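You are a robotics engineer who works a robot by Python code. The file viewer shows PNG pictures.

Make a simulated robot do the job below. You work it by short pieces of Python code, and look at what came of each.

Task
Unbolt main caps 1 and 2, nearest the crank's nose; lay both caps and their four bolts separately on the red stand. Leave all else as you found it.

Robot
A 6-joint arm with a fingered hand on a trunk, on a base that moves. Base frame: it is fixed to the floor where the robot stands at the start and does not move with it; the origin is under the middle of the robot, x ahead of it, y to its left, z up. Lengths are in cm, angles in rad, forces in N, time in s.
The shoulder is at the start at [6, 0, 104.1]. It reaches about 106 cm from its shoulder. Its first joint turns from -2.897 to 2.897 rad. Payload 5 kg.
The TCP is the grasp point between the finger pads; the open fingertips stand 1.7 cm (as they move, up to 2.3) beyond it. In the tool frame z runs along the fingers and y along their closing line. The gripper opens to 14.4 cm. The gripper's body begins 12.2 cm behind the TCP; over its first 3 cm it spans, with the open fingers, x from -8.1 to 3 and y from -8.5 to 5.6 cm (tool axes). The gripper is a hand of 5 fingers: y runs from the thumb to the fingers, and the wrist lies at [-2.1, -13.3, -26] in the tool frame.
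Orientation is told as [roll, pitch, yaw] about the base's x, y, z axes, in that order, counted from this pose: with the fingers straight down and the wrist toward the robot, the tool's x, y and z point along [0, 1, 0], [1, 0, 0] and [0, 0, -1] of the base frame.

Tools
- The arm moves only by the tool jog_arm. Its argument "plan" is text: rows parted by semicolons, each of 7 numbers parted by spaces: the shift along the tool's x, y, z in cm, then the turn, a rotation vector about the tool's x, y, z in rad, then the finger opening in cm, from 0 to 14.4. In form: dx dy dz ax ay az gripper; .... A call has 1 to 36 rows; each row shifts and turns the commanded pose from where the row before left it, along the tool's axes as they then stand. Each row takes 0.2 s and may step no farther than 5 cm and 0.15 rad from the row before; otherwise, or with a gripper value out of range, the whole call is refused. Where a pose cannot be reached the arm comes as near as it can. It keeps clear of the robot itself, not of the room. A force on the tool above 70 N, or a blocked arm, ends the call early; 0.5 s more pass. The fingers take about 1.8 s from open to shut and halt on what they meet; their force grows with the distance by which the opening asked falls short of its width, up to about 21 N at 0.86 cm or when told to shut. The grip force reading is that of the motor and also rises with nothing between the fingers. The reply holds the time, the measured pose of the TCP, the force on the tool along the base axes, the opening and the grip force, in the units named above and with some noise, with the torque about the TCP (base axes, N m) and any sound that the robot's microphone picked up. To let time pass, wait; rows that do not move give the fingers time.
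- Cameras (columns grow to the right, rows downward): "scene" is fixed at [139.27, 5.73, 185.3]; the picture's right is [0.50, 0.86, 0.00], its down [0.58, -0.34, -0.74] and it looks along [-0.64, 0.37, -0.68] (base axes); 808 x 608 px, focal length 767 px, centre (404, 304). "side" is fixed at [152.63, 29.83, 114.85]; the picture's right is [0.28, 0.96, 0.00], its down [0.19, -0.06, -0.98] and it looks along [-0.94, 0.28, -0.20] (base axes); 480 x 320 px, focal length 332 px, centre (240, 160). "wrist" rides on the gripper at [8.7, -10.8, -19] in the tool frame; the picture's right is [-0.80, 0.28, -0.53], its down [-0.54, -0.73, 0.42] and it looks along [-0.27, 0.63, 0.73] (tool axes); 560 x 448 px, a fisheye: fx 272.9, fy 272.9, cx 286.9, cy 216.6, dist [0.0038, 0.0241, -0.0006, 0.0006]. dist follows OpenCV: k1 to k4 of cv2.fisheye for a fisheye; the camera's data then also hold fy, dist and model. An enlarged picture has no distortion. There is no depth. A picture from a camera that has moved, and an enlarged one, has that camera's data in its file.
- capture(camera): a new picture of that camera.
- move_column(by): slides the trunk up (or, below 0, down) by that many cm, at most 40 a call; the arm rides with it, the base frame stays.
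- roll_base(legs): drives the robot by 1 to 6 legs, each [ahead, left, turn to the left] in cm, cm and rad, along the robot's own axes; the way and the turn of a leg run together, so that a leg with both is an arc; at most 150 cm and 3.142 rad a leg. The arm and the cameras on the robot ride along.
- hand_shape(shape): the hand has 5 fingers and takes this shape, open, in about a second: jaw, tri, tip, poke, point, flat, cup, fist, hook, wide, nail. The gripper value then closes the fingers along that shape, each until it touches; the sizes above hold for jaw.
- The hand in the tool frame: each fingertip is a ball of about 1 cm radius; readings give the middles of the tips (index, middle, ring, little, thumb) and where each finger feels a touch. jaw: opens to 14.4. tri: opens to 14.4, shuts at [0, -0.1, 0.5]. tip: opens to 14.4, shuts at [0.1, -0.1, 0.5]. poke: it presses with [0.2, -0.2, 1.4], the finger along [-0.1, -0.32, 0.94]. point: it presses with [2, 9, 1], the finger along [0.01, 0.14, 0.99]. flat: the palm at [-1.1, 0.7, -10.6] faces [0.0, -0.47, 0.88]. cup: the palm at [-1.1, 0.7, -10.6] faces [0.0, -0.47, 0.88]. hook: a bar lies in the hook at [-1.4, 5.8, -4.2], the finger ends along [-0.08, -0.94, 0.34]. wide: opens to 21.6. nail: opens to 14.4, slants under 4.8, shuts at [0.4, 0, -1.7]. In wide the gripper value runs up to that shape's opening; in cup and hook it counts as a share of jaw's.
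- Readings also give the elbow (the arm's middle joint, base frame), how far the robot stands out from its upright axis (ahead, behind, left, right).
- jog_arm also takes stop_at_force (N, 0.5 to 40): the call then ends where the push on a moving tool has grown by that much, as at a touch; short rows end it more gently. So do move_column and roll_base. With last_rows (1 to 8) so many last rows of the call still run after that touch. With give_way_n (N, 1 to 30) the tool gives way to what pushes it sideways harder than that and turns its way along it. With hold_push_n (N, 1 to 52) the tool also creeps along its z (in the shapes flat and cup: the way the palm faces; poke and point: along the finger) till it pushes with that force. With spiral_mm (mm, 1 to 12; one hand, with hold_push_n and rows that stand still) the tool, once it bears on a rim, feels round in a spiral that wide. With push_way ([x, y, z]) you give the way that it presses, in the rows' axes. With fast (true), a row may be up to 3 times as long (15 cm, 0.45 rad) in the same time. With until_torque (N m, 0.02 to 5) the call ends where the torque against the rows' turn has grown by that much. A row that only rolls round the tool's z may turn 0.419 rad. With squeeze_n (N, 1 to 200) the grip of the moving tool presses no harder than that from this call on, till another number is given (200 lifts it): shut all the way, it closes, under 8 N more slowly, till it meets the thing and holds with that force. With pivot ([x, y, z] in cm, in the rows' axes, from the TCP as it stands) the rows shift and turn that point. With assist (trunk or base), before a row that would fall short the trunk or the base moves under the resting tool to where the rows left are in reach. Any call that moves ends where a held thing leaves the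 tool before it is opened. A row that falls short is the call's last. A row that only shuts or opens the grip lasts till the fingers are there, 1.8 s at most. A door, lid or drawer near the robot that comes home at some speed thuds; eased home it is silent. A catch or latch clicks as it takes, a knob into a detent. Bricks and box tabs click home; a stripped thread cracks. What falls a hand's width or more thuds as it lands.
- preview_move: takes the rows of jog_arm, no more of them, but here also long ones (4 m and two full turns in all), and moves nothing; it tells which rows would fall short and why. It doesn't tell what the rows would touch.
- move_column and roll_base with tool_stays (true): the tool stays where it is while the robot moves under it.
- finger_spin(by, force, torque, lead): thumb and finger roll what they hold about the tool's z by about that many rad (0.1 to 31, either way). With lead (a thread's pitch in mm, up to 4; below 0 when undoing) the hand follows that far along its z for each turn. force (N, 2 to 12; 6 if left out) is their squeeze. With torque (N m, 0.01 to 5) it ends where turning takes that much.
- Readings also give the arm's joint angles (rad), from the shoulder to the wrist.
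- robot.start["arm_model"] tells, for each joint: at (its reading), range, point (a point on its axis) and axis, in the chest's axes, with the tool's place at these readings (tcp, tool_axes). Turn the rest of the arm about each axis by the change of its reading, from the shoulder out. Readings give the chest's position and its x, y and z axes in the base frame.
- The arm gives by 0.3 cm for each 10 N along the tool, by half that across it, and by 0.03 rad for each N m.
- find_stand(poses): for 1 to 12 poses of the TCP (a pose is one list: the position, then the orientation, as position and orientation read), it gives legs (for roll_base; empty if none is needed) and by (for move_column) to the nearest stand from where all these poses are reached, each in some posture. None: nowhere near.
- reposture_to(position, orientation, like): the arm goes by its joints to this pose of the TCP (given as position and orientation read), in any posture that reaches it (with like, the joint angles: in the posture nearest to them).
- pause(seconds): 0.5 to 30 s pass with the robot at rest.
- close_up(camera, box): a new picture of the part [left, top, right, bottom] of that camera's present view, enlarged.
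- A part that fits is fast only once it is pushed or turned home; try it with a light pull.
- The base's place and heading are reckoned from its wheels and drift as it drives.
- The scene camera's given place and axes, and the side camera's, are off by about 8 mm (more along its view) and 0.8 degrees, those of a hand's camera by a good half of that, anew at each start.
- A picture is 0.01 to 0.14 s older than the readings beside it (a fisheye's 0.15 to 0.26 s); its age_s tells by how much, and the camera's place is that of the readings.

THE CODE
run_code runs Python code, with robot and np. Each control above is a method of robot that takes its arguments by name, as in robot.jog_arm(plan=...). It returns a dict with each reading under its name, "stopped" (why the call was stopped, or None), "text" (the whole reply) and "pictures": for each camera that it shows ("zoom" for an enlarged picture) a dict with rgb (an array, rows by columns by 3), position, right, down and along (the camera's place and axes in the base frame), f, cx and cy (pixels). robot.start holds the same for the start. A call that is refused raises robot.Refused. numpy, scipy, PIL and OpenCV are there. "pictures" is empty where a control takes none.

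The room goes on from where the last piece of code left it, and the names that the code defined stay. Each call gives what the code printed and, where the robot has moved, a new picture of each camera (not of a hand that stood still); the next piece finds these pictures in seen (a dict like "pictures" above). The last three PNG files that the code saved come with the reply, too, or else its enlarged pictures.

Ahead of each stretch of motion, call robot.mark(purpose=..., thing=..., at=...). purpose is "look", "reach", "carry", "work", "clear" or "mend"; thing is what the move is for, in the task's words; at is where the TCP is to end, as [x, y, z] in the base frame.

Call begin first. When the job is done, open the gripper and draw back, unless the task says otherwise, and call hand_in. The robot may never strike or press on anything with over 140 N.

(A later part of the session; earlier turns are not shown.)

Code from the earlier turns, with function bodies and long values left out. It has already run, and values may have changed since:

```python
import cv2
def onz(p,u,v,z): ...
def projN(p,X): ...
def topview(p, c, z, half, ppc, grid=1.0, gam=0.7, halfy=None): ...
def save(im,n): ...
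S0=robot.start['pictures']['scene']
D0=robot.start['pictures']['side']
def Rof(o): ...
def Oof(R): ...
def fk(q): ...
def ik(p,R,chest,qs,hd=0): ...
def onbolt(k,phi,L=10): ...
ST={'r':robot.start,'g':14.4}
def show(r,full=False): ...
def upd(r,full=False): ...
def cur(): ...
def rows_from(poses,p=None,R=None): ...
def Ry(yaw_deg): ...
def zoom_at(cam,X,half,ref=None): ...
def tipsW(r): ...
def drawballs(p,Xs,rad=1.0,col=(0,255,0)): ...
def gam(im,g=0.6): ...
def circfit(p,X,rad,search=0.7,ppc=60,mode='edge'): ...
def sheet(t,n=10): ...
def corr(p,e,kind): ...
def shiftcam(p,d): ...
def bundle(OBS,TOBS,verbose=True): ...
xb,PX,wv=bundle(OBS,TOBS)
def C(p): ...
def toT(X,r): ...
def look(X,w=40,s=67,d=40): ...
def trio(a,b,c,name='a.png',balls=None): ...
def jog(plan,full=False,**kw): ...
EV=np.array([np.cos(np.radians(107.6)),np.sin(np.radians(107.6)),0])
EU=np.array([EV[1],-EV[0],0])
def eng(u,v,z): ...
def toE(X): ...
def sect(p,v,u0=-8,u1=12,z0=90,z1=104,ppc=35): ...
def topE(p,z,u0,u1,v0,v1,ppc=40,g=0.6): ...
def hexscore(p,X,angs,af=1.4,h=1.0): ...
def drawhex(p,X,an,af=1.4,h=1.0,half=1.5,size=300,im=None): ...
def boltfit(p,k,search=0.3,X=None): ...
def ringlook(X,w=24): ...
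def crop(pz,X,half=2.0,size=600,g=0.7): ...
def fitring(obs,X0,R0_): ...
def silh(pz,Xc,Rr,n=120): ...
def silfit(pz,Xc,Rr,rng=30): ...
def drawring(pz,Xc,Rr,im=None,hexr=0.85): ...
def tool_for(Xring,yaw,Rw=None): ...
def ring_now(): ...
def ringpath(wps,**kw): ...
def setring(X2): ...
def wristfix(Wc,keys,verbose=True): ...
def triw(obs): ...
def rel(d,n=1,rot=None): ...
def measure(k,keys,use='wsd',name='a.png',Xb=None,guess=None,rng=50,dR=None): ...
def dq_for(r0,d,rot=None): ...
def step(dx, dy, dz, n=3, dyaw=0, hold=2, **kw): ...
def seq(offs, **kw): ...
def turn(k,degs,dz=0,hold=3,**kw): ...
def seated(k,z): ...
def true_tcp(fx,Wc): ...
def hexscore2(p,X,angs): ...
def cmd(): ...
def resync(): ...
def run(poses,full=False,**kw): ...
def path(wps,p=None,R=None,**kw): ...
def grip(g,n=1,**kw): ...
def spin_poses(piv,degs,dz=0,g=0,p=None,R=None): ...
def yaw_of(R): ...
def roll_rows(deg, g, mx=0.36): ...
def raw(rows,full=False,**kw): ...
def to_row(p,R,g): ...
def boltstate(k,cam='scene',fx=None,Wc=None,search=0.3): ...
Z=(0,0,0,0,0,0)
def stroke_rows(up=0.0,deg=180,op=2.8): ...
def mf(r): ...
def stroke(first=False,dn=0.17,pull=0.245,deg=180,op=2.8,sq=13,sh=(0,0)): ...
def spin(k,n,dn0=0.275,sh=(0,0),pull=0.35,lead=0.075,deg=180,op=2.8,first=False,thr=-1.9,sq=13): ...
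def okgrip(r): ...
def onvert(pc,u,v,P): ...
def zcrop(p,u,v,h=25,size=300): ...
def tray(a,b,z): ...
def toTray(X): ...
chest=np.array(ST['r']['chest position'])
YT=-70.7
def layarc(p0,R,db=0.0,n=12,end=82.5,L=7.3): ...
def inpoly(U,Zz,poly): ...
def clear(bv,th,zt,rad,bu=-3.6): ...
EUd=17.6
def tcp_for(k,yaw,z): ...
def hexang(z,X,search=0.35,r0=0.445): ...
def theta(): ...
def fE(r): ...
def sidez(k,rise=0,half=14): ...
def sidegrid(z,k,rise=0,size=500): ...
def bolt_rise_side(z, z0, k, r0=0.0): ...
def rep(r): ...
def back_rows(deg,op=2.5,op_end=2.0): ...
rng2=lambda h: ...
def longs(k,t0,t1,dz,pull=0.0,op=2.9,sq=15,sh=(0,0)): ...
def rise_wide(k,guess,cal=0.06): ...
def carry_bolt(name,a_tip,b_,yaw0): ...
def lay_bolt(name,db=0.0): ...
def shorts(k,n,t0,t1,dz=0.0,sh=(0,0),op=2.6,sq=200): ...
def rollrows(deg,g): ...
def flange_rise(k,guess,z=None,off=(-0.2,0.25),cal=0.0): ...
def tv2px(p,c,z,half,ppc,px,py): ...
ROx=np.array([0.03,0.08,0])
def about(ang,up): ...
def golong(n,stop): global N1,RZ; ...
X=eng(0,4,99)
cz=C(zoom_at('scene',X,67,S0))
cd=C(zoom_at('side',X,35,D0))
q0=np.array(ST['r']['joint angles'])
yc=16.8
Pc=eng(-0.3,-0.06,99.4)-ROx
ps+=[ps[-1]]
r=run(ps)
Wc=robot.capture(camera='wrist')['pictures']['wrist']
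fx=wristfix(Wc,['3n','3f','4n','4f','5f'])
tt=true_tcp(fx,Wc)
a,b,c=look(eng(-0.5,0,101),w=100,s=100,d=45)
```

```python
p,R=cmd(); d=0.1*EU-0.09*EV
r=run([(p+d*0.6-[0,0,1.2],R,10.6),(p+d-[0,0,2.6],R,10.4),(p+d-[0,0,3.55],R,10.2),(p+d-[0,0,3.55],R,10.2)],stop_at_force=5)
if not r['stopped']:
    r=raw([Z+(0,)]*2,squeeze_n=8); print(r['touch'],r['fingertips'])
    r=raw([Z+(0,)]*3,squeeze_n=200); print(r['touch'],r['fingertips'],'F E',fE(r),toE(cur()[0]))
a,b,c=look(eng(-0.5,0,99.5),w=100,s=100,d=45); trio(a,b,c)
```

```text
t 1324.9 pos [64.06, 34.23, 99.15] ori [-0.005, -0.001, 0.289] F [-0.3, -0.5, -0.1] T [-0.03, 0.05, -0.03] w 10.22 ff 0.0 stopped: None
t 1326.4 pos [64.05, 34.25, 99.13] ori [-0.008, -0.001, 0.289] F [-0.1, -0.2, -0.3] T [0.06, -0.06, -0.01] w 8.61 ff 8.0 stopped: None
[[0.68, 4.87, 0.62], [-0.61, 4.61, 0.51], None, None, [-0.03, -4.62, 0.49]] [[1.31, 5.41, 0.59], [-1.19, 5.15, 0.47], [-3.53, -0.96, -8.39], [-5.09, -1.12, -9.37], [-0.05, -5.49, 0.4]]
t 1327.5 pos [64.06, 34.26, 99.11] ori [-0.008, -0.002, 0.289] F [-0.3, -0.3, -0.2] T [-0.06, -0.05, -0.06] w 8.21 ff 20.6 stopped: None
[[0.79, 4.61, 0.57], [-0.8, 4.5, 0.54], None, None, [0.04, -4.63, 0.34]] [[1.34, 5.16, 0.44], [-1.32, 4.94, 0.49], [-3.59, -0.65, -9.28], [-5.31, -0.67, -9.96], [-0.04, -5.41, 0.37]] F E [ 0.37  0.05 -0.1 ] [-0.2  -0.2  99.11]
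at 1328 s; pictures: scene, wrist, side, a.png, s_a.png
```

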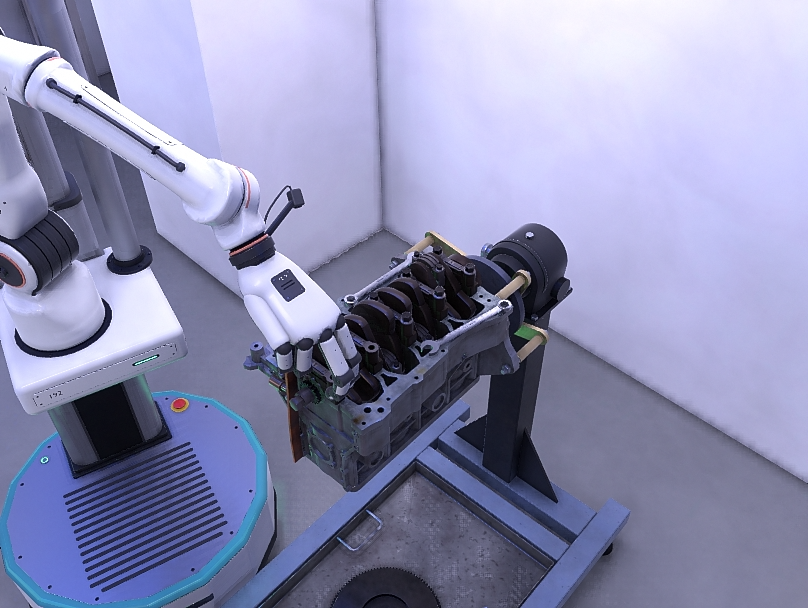

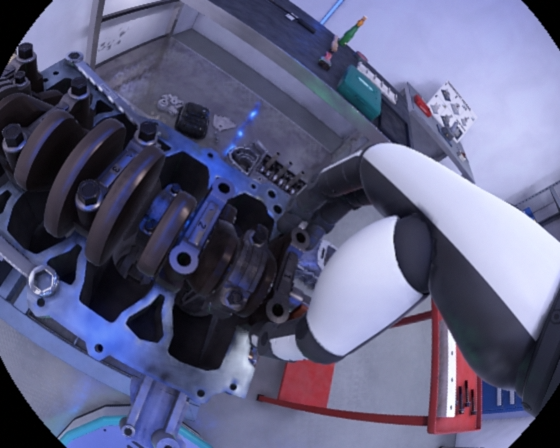

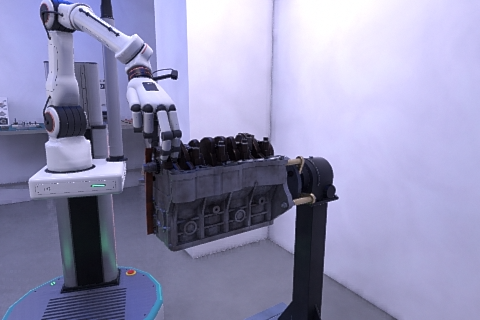

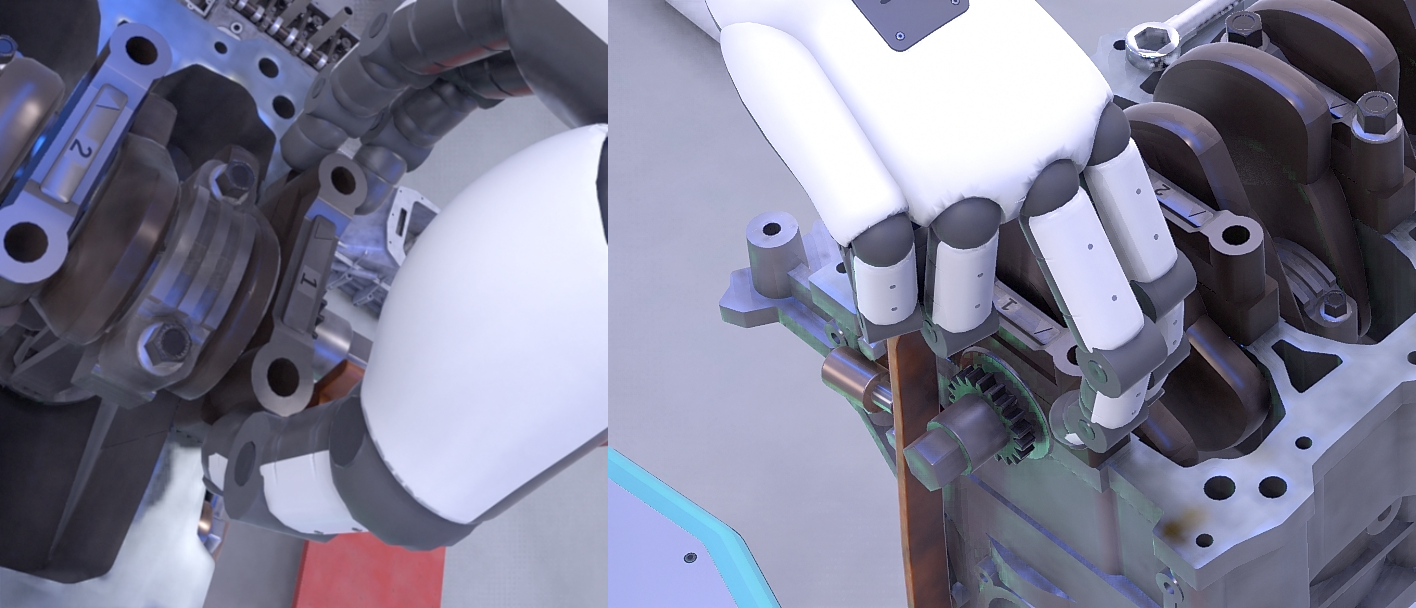

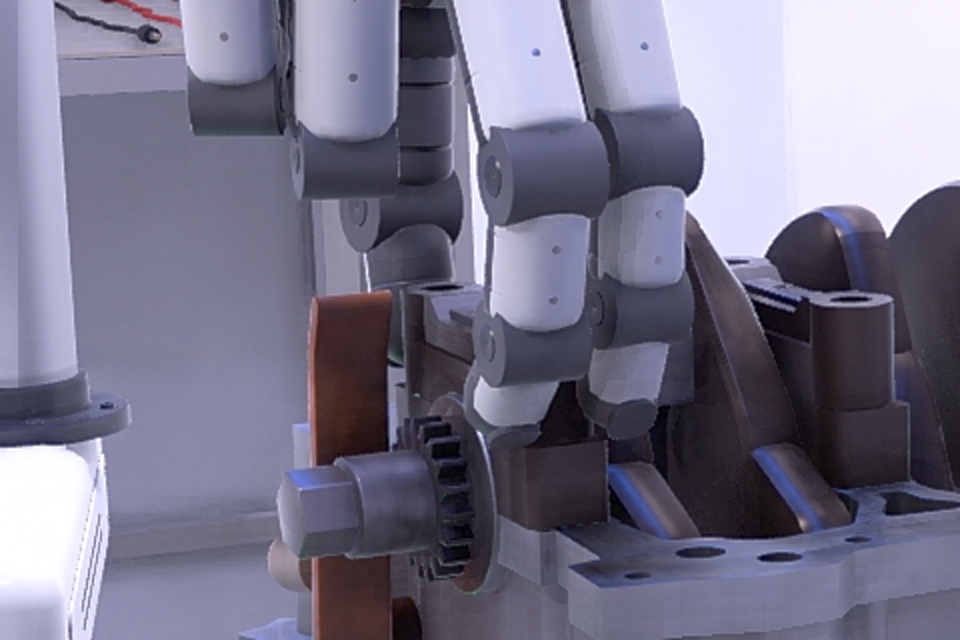

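```python
robot.mark(purpose='carry',thing='main cap 1 to the red stand',at=list(tray(24,16.5,87.9)))
p,R=cmd(); zgrip=cur()[0][2]
r=run([(p+[0,0,d],R,0) for d in (0.2,0.55,1.0,1.5,2.0,2.0,2.0)],stop_at_force=11); print(r['touch'],fE(r))
if not r['stopped'] and r['touch'][4] is not None:
    a,b,c=look(eng(-0.5,0,99.5),w=100,s=100,d=45); trio(a,b,c)
```

```text
t 1329.3 pos [64.01, 34.52, 101.21] ori [-0.008, -0.001, 0.289] F [-0.3, 1.4, -5.0] T [-0.03, -0.01, 0.0] w 8.19 ff 21.4 stopped: None
[[0.79, 4.71, 0.6], [-0.81, 4.49, 0.57], None, None, [0.08, -4.64, 0.38]] [ 0.34 -0.05 -3.84]
at 1329 s; pictures: scene, wrist, side, a.png, s_a.png
```

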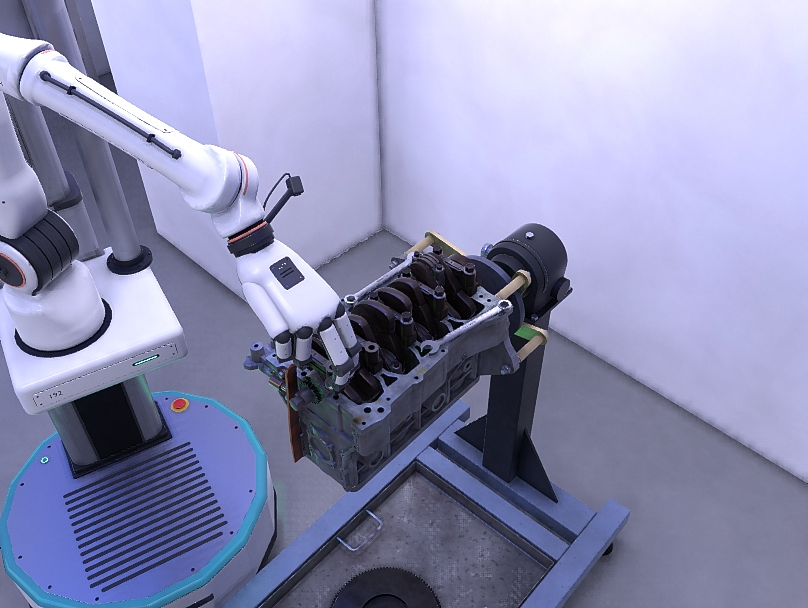

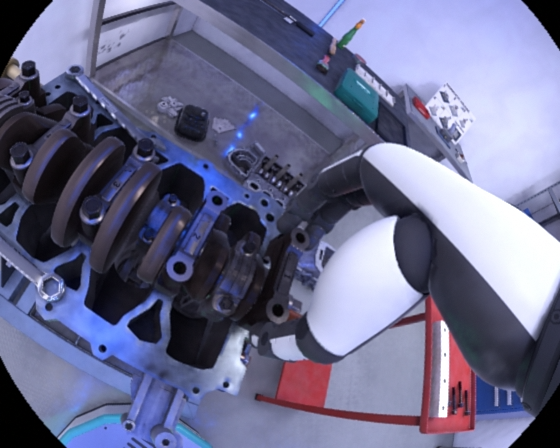

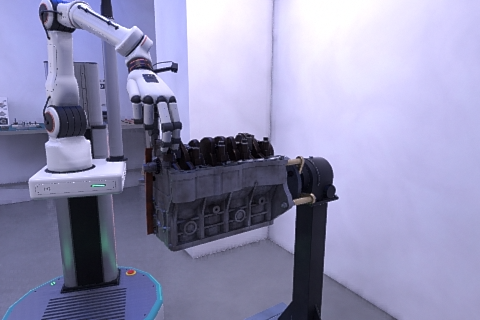

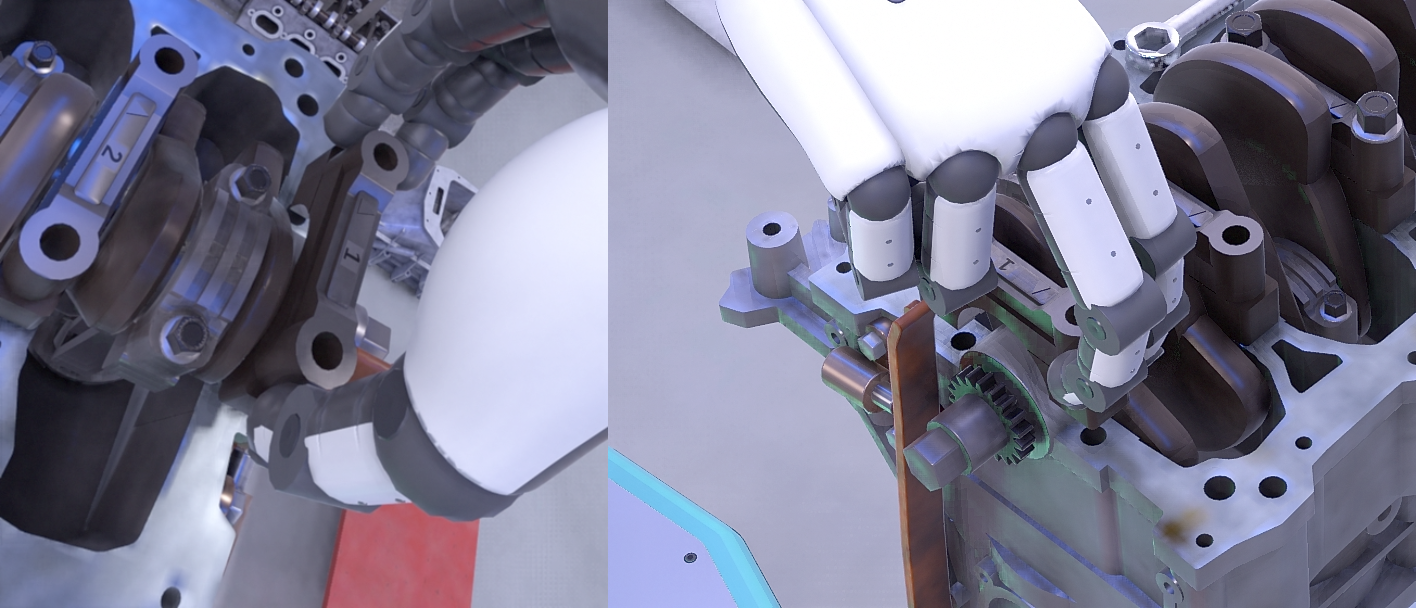

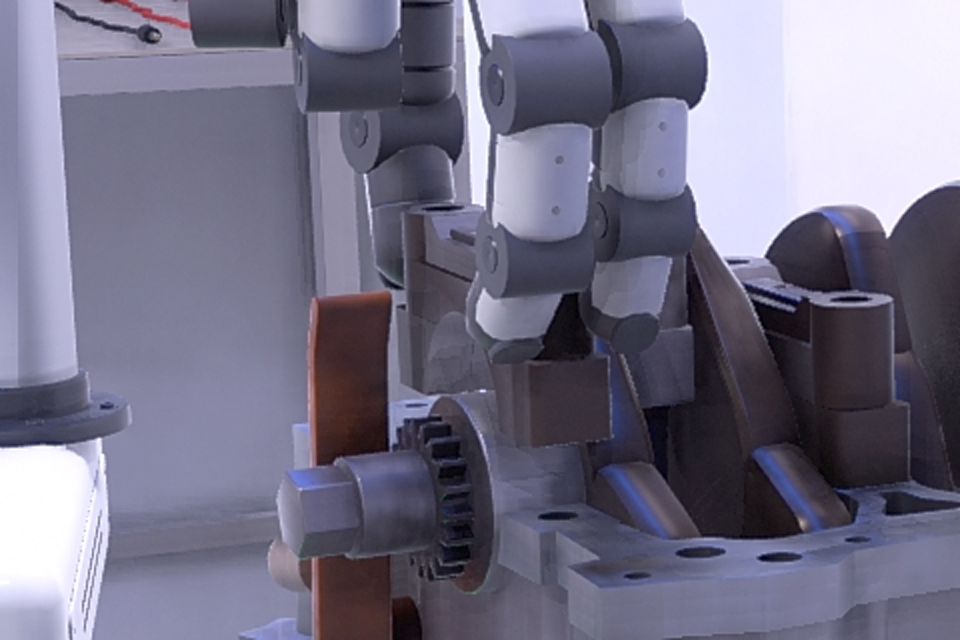

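```python
def carry_cap(a_,b_,yaw0,up):
    p,R=cmd()
    r=run(path([(p+[0,0,up],R,0)],step=1.2),stop_at_force=7)
    if r['stopped'] or r['touch'][4] is None: return r
    p,R=cmd(); ym=lambda t: Ry(yaw0+(YT-yaw0)*t)
    wps=[(p+[0,0,2.5],R,0),((72,14,108.5),ym(0.35),0),(tray(a_-3.5,b_-8,98.5),ym(0.92),0),(tray(a_,b_,92.3),Ry(YT),0),(tray(a_,b_,89.3),Ry(YT),0)]
    ps=path(wps,step=3.0,astep=0.11,blend=3.5); ps+=[ps[-1]]
    pv=robot.preview_move(plan=rows_from(ps[:36],*cmd()))['text']; print(len(ps),pv.split('\n')[0])
    if 'every row is in reach' not in pv: return r
    r=run(ps); print(r.get('touch'),mf(r))
    if r['stopped'] or r['touch'][4] is None: return r
    p,R=cmd()
    r=run([(p-[0,0,d],R,0) for d in (0.4,0.75,1.0,1.2,1.4,1.6,1.8,2.0,2.2)],stop_at_force=4); print(r.get('touch'),toTray(cur()[0]))
    return r
r=carry_cap(23.9,16.5,yc,4.0)
T4=robot.capture(camera='wrist')['pictures']['wrist']; t4=zoom_at('wrist',cur()[0]-[0,0,2],100,T4); save(cv2.resize(gam(t4['rgb'],0.7),(840,840),interpolation=cv2.INTER_CUBIC),'a.png')
```

```text
t 1331.4 pos [64.17, 34.5, 105.14] ori [-0.008, -0.002, 0.289] F [0.1, 0.1, -3.7] T [0.0, -0.02, -0.01] w 8.18 ff 20.6 stopped: None
29 every row is in reach
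t 1338.0 pos [97.69, -26.54, 89.33] ori [0.0, -0.001, -1.233] F [0.4, -0.8, -3.5] T [0.03, 0.03, -0.01] w 8.18 ff 21.0 stopped: None
[[0.83, 4.81, 0.63], [-0.84, 4.46, 0.58], None, None, [0.0, -4.59, 0.35]] [ 0.4 -0.8 -3.5]
t 1340.2 pos [97.57, -26.55, 87.77] ori [-0.002, -0.001, -1.233] F [0.6, 0.0, -1.1] T [0.03, -0.05, 0.01] w 8.18 ff 21.1 stopped: stopped in row 9: the force on the tool changed by as much as was asked; the commanded pose now lies on the row's line, as far along as the tool got
[[0.81, 4.78, 0.51], [-0.8, 4.4, 0.54], None, None, [-0.03, -4.54, 0.36]] [23.81 16.34 87.77]
at 1340 s; pictures: scene, wrist, side, a.png
```

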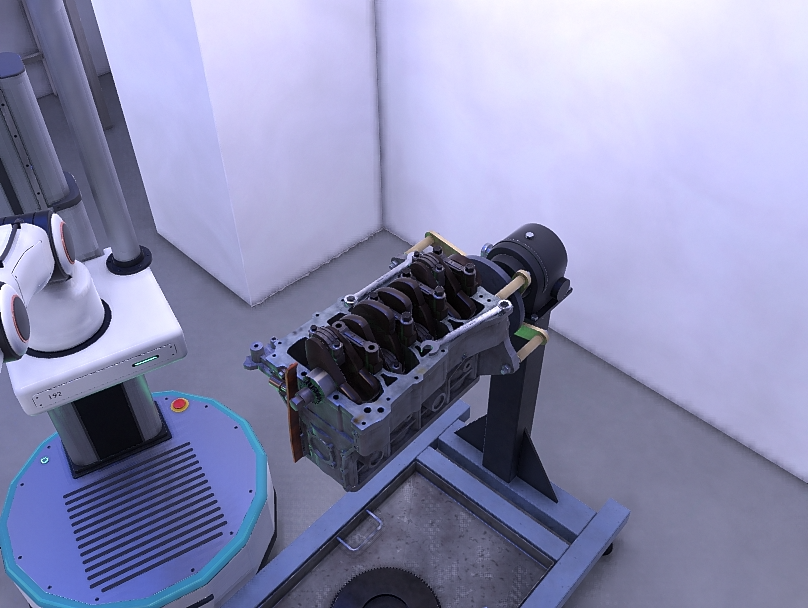

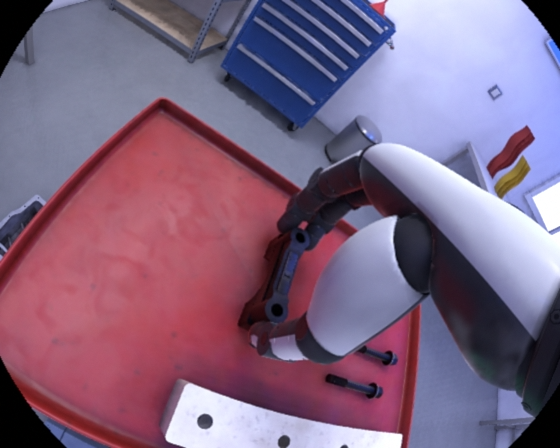

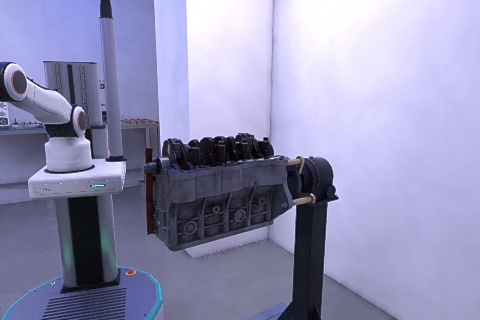

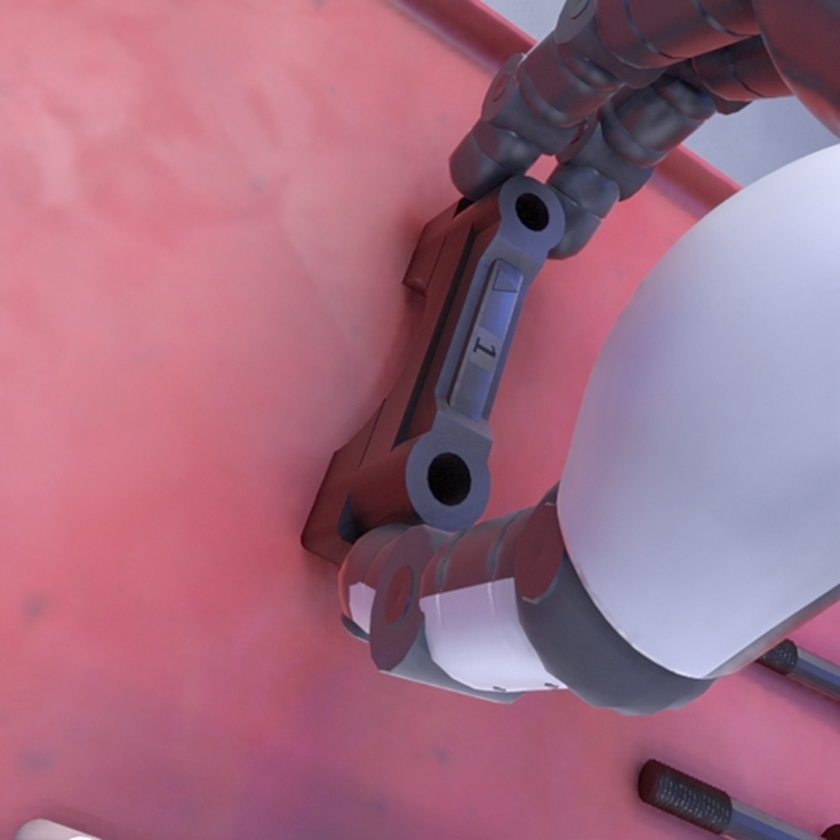

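```python
def release_cap(name):
    robot.mark(purpose='clear',thing=name,at=list(cur()[0]+[0,0,5]))
    p,R=cmd(); p=p-[0,0,0.06]
    r=run([(p,R,0),(p,R,10.4),(p+[0,0,0.7],R,10.4),(p+[0,0,2.2],R,10.5),(p+[0,0,3.8],R,10.6),(p+[-0.3,0.2,4.8],R,10.6),(p+[-0.3,0.2,4.8],R,10.6)])
    T4=robot.capture(camera='wrist')['pictures']['wrist']; t4=zoom_at('wrist',p-[0,0,2],100,T4); save(cv2.resize(gam(t4['rgb'],0.7),(840,840),interpolation=cv2.INTER_CUBIC),'t.png')
    return r
r=release_cap('main cap 1')
```

```text
t 1342.8 pos [97.46, -26.44, 92.64] ori [-0.002, -0.001, -1.233] F [-0.7, -0.5, 0.4] T [0.0, 0.04, 0.01] w 10.52 ff 0.1 stopped: None
at 1343 s; pictures: scene, wrist, side, t.png
```

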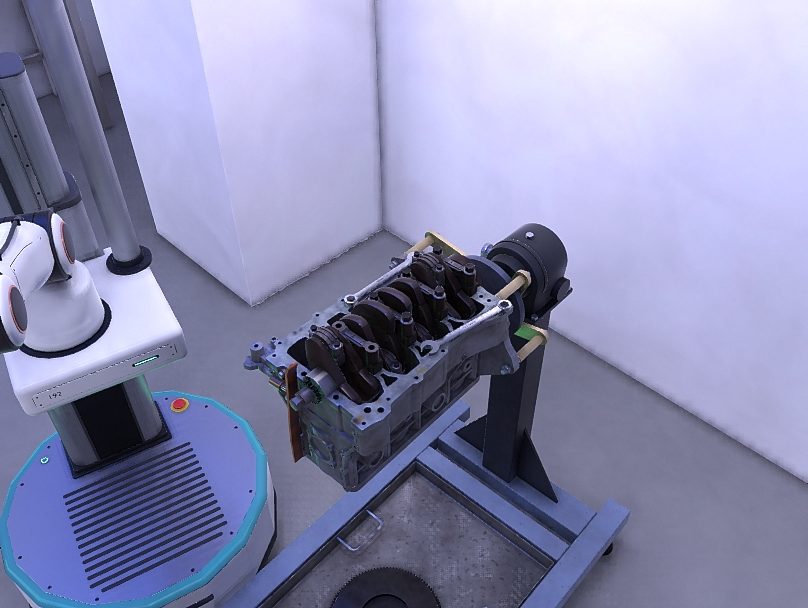

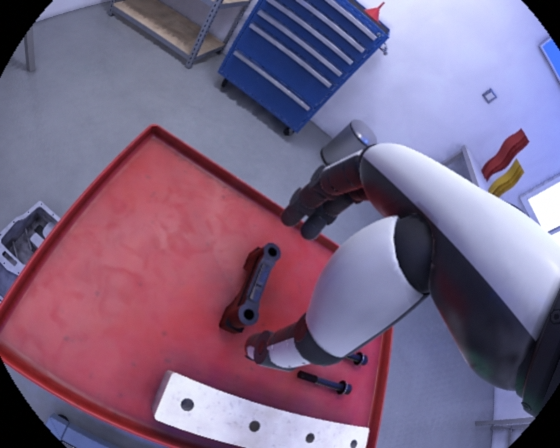

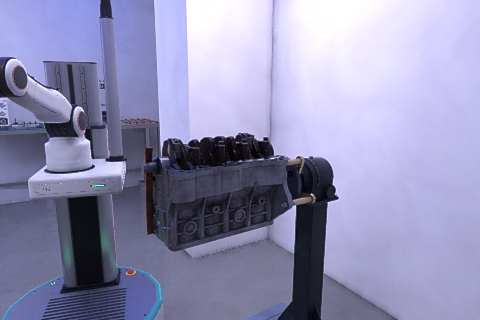

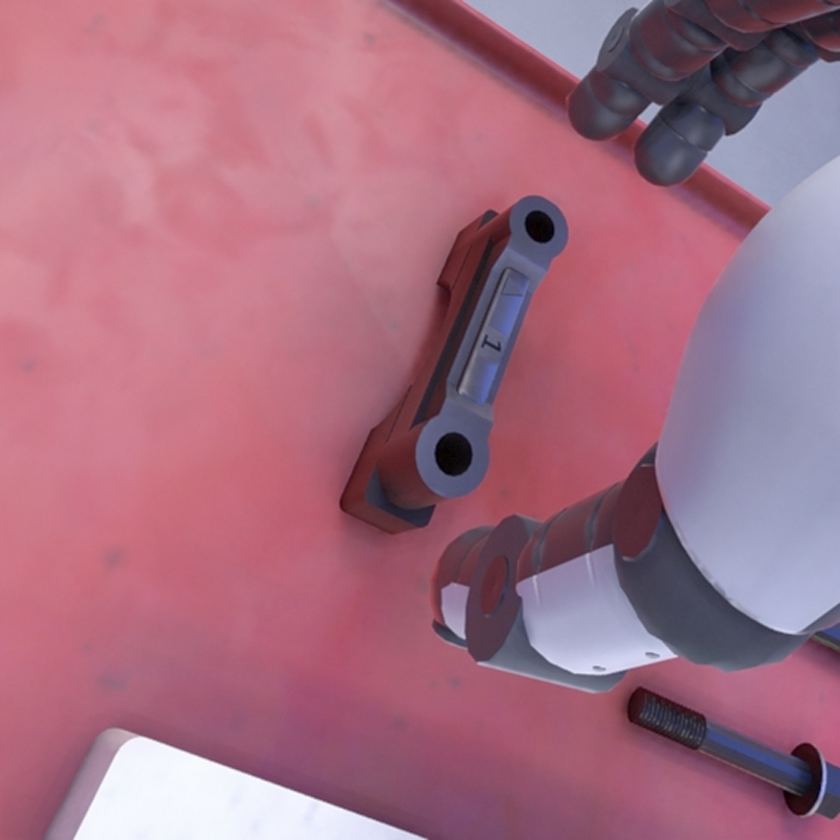

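```python
yc=EUd; Pc=eng(-0.25,8.0,99.4)-ROx
robot.mark(purpose='reach',thing='main cap 2',at=list(Pc))
ps=path([((91,-17,100),Ry(-60),10.6),((70,20,110),Ry(-6),10.6),(Pc+[0.5,-2,9.5],Ry(yc),10.6),(Pc+[0,0,3.6],Ry(yc),10.6)],step=4.2,astep=0.14,blend=5); ps+=[ps[-1]]
print(len(ps)); r=run(ps)
Wc=robot.capture(camera='wrist')['pictures']['wrist']
fx=wristfix(Wc,['3n','3f','4n','4f','5f']); tt=true_tcp(fx,Wc); print('true tcp E',toE(tt),'reading E',toE(cur()[0]),'cmd E',toE(cmd()[0]),r['fingertips'])
a,b,c=look(eng(-0.5,8,101),w=100,s=100,d=45); trio(a,b,c)
```

```text
23
t 1348.2 pos [61.77, 42.14, 102.67] ori [-0.005, -0.001, 0.304] F [0.8, -0.8, 0.2] T [-0.03, -0.02, -0.01] w 10.52 ff 0.1 stopped: None
wrist fix [0.1  0.28 0.17] [-0.08 -0.03  0.15] {'3n': 0.01, '3f': 0.03, '4n': 0.04, '4f': 0.69, '5f': 0.19}
true tcp E [  0.2    8.24 102.85] reading E [ -0.     8.   102.67] cmd E [ -0.3    7.93 103.  ] [[1.23, 6.3, 0.61], [-1.2, 6.28, 0.55], [-3.59, -0.95, -7.85], [-5.18, -1.19, -8.77], [-0.01, -6.38, 0.42]]
at 1348 s; pictures: scene, wrist, side, a.png, s_a.png
```

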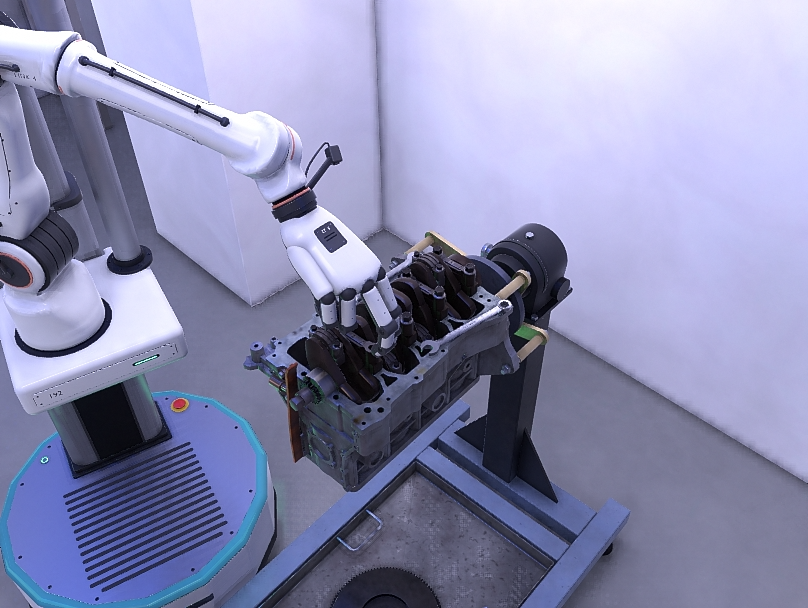

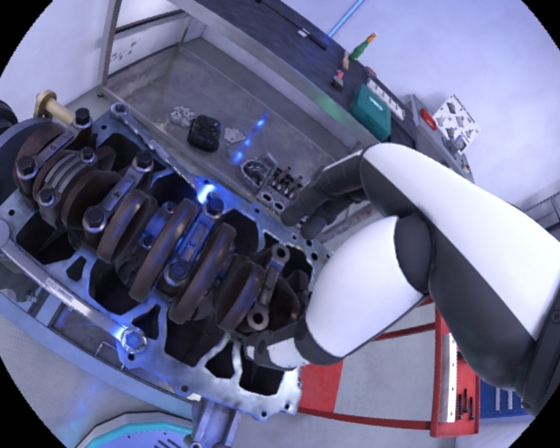

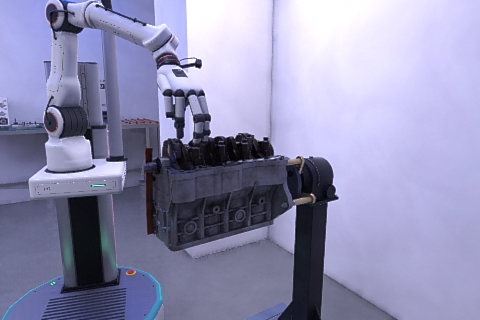

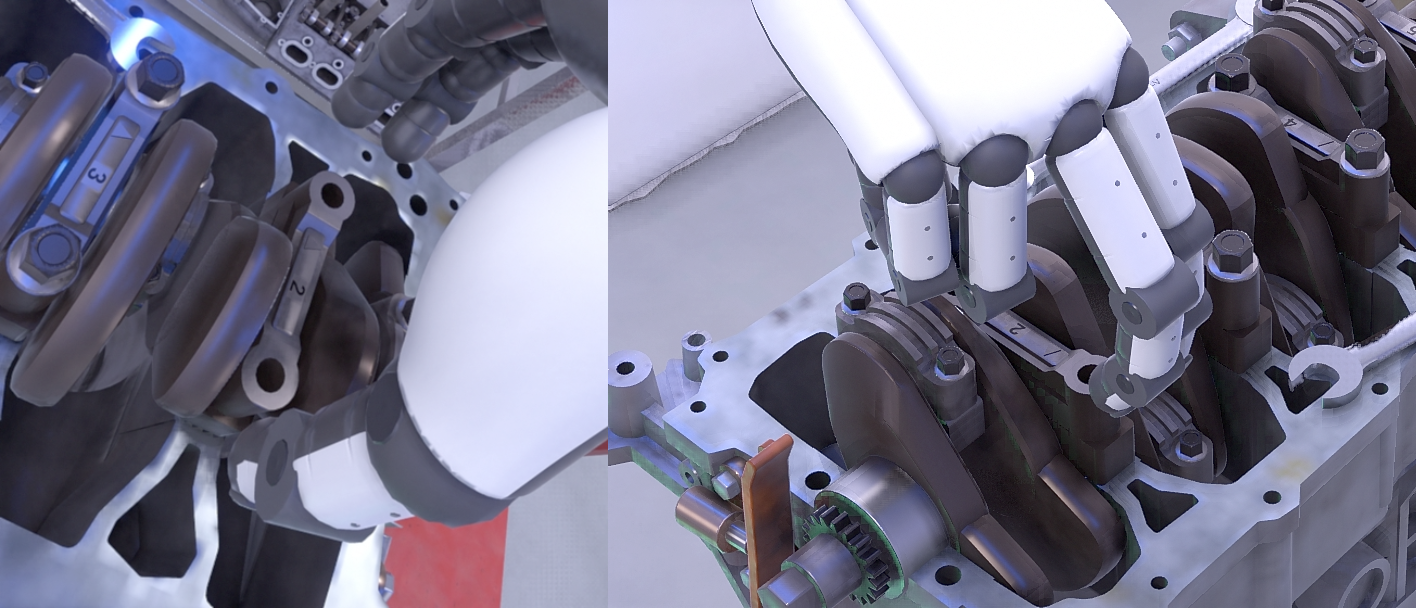

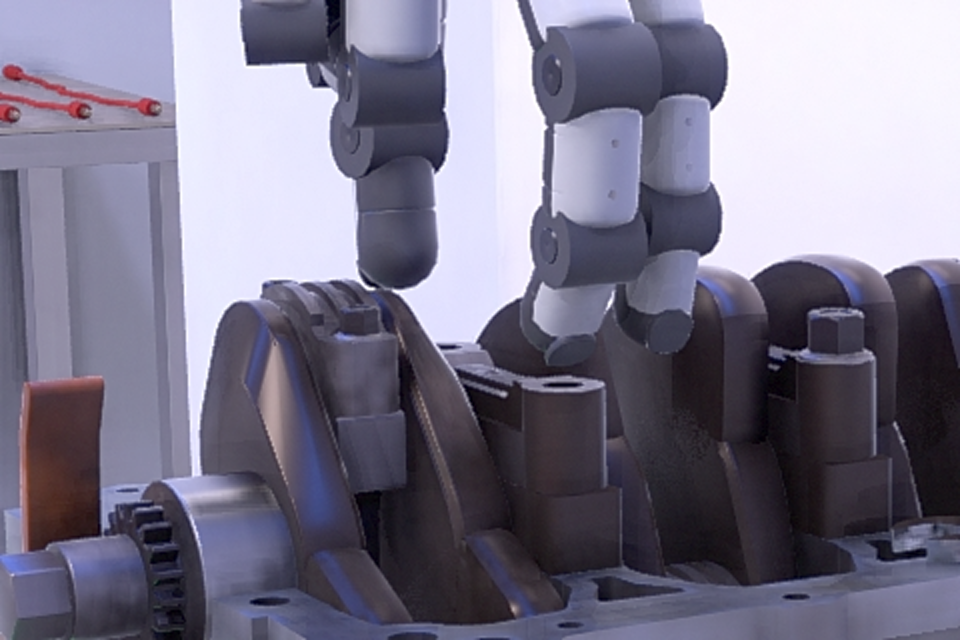

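```python
p,R=cmd(); d=-0.3*EU-0.08*EV
r=run([(p+d*0.8-[0,0,1.1],R,10.6),(p+d-[0,0,2.5],R,10.5),(p+d-[0,0,3.5],R,10.3),(p+d-[0,0,3.5],R,10.3)],stop_at_force=5)
ok=False
if not r['stopped']:
    r=raw([Z+(0,)]*2,squeeze_n=8); print(r['touch'],fE(r),toE(cur()[0]))
    r=raw([Z+(0,)]*3,squeeze_n=200); print(r['touch'],r['fingertips'],'F E',fE(r),toE(cur()[0]))
    t=r['touch']; ok=all(t[i] is not None for i in (0,1,4)) and np.linalg.norm(mf(r))<4 and abs(t[4][0])<0.4 and 7.8<r['grip_width']<8.9
if ok:
    robot.mark(purpose='carry',thing='main cap 2 to the red stand',at=list(tray(18.8,16.5,87.9)))
    p,R=cmd()
    r=run([(p+[0,0,d],R,0) for d in (0.2,0.55,1.0,1.5,2.0,2.0,2.0)],stop_at_force=11); print(r['touch'],fE(r),toE(cur()[0]))
a,b,c=look(eng(-0.5,8,100),w=100,s=100,d=45); trio(a,b,c)
```

```text
t 1350.3 pos [61.58, 42.01, 99.2] ori [-0.005, -0.001, 0.304] F [-0.1, 0.8, 0.0] T [0.0, 0.02, 0.04] w 10.34 ff 0.0 stopped: None
t 1352.7 pos [61.5, 42.02, 99.14] ori [-0.005, -0.001, 0.304] F [0.7, -0.2, 0.3] T [-0.02, -0.05, 0.02] w 8.59 ff 7.8 stopped: None
[[0.71, 4.78, 0.58], [-0.76, 4.64, 0.57], None, None, [-0.07, -4.54, 0.41]] [0.64 0.31 0.09] [-0.3   7.97 99.14]
t 1353.6 pos [61.48, 42.03, 99.13] ori [-0.007, -0.002, 0.302] F [-0.7, -0.3, 0.7] T [0.03, -0.02, 0.01] w 8.19 ff 21.0 stopped: None
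[[0.82, 4.6, 0.47], [-0.81, 4.49, 0.43], None, None, [-0.14, -4.64, 0.35]] [[1.36, 5.11, 0.49], [-1.41, 4.98, 0.53], [-3.56, -0.64, -9.32], [-5.29, -0.69, -10.03], [-0.16, -5.38, 0.35]] F E [-0.21 -0.15 -0.4 ] [-0.31  7.99 99.13]
t 1355.3 pos [61.51, 41.84, 101.1] ori [-0.007, -0.001, 0.302] F [-0.5, 0.1, -3.2] T [0.0, 0.0, 0.01] w 8.19 ff 21.0 stopped: None
[[0.79, 4.73, 0.61], [-0.82, 4.54, 0.63], None, None, [0.01, -4.6, 0.41]] [ 0.    0.01 -4.4 ] [ -0.34   7.8  101.1 ]
at 1355 s; pictures: scene, wrist, side, a.png, s_a.png
```

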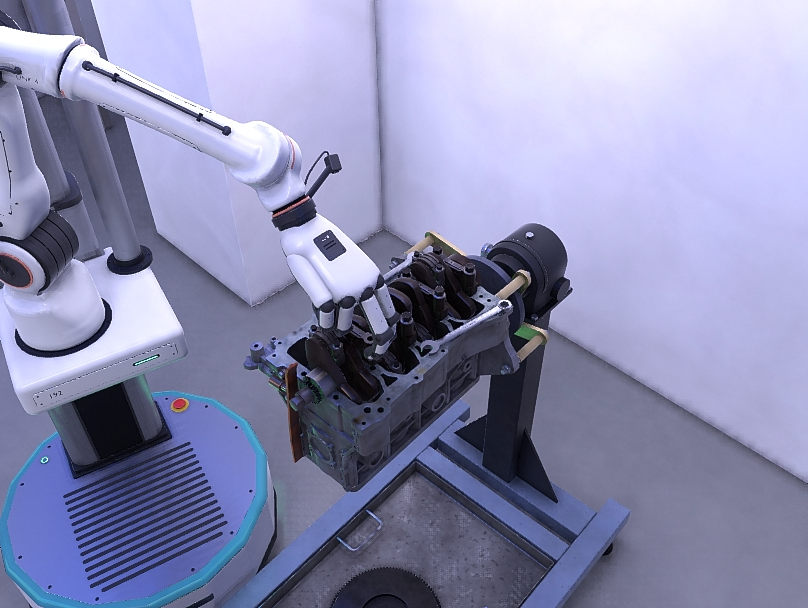

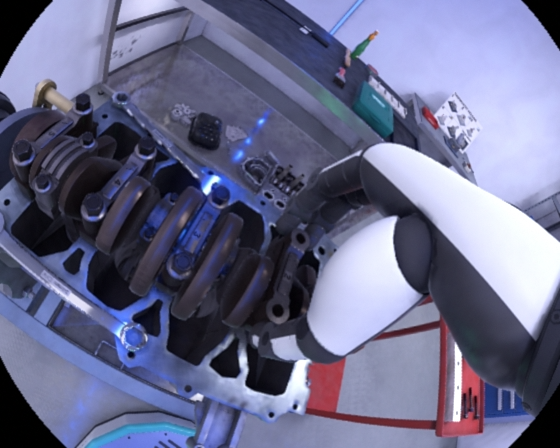

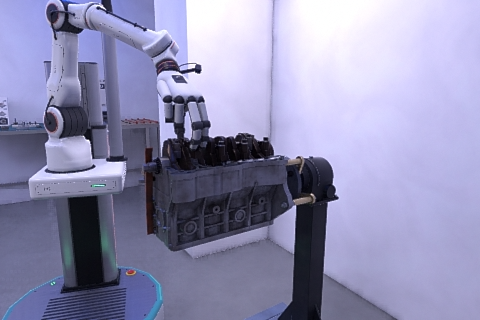

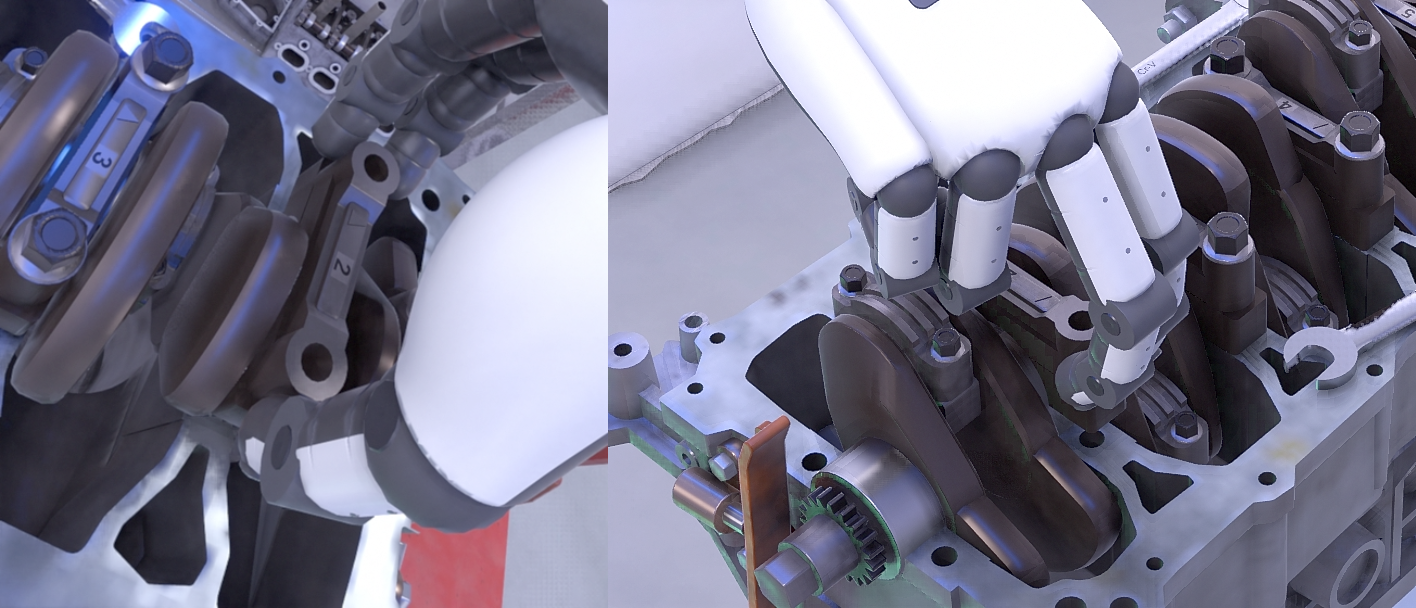

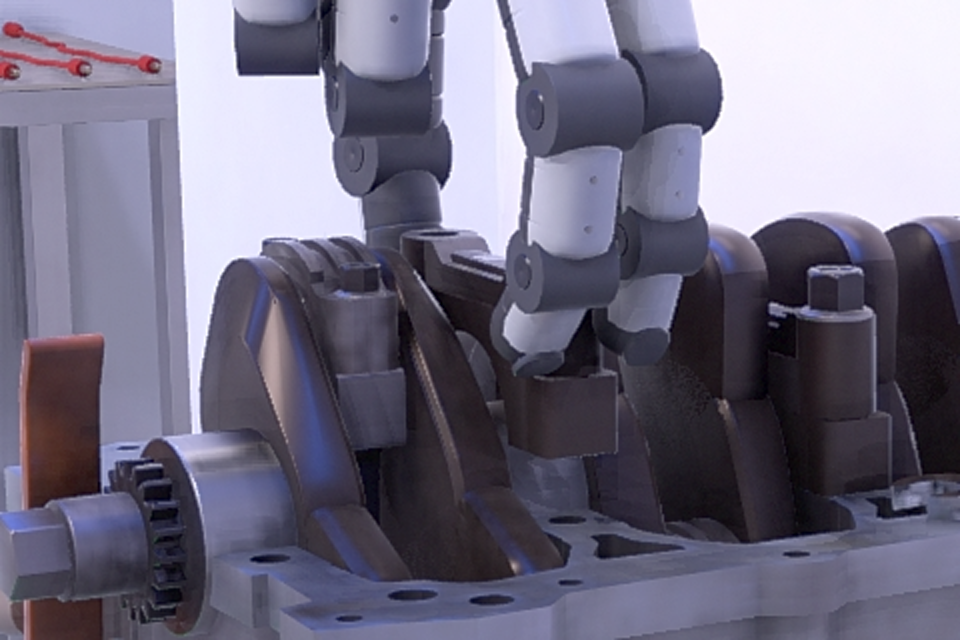

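```python
r=carry_cap(18.9,16.5,yc,5.6)
T4=robot.capture(camera='wrist')['pictures']['wrist']; t4=zoom_at('wrist',cur()[0]-[0,0,2],100,T4); save(cv2.resize(gam(t4['rgb'],0.7),(840,840),interpolation=cv2.INTER_CUBIC),'a.png')
if r['stopped'] and 'force' in r['stopped'] and 87.3<cur()[0][2]<88.2 and mf(r)[2]>-2.5:
    r=release_cap('main cap 2')
```

```text
t 1357.9 pos [61.56, 41.99, 106.81] ori [-0.005, 0.0, 0.299] F [-0.3, -0.3, -4.3] T [-0.02, 0.03, 0.01] w 8.19 ff 20.9 stopped: None
31 every row is in reach
t 1365.0 pos [93.22, -28.23, 89.52] ori [0.001, 0.0, -1.239] F [0.5, 0.0, -4.0] T [0.0, -0.02, -0.01] w 8.19 ff 20.8 stopped: None
[[0.77, 4.66, 0.53], [-0.79, 4.65, 0.69], None, None, [0.05, -4.55, 0.42]] [ 0.5  0.  -4. ]
t 1367.0 pos [93.25, -28.59, 87.9] ori [0.001, -0.001, -1.239] F [0.3, 0.1, -2.7] T [-0.09, -0.01, -0.02] w 8.19 ff 20.8 stopped: stopped in row 8: the force on the tool changed by as much as was asked; the commanded pose now lies on the row's line, as far along as the tool got
[[0.82, 4.7, 0.63], [-0.66, 4.66, 0.53], None, None, [0.03, -4.58, 0.44]] [19.06 16.83 87.9 ]
at 1367 s; pictures: scene, wrist, side, a.png
```

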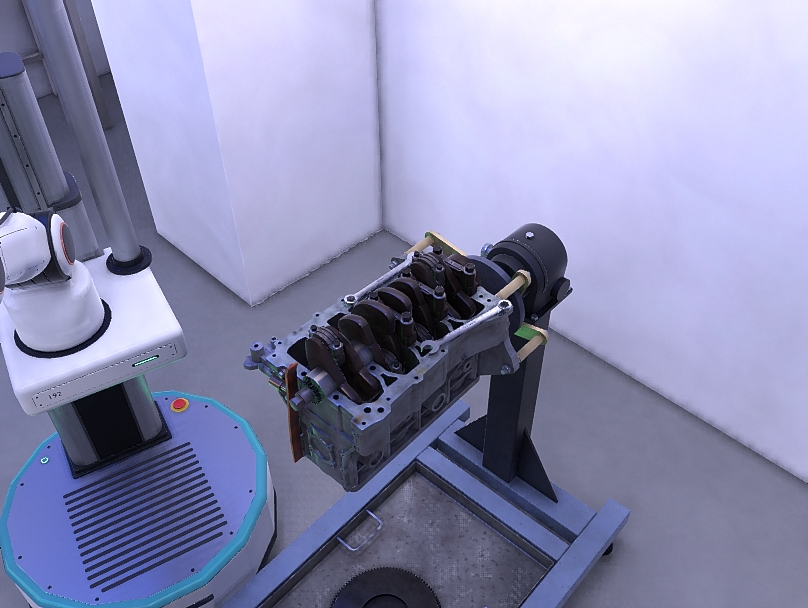

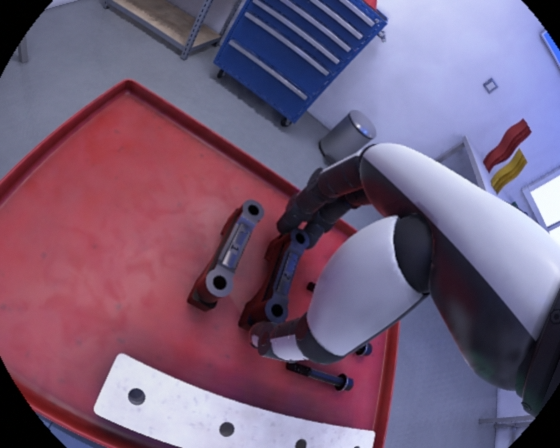

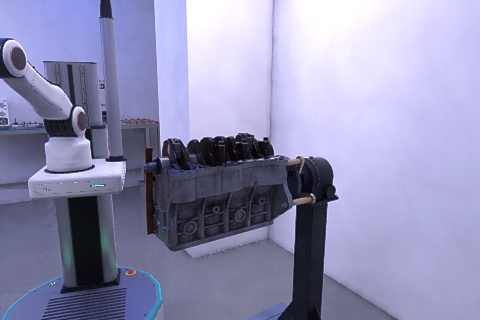

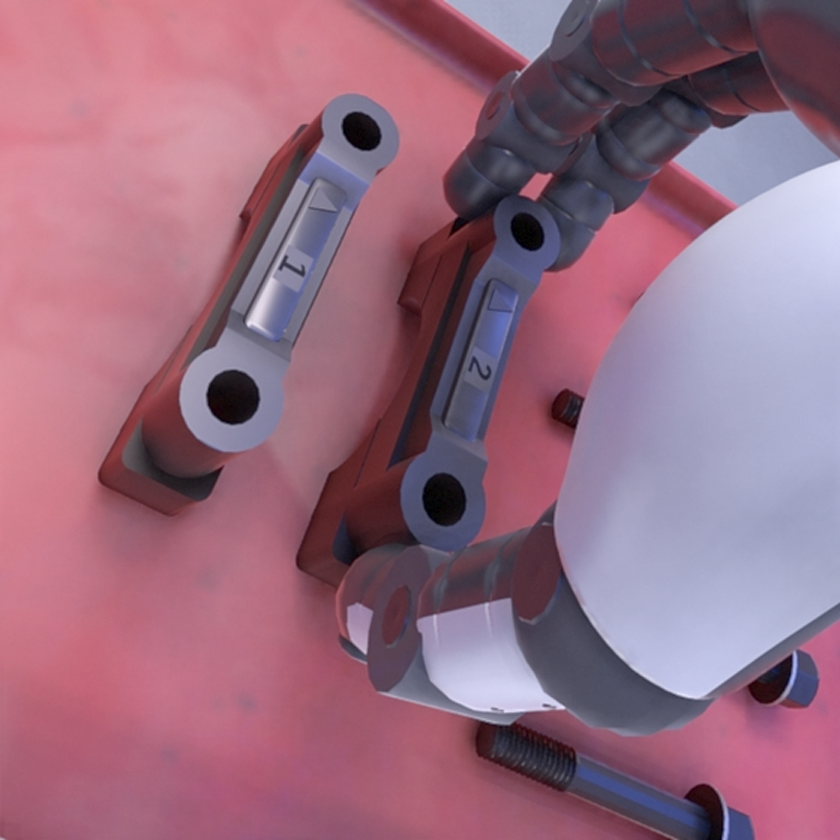

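```python
p,R=cmd(); r=run([(p-[0,0,0.1],R,0)]*3); print(mf(r))
r=release_cap('main cap 2')
```

```text
t 1367.7 pos [93.25, -28.59, 87.89] ori [0.001, -0.001, -1.239] F [-0.8, -1.3, 0.0] T [-0.11, 0.03, -0.07] w 8.19 ff 20.8 stopped: None
[-1.13 -0.41 -0.95]
t 1370.2 pos [92.82, -28.13, 92.51] ori [0.001, 0.0, -1.237] F [0.8, 1.0, 0.5] T [-0.05, 0.04, 0.01] w 10.56 ff 0.1 stopped: None
at 1370 s; pictures: scene, wrist, side, t.png
```

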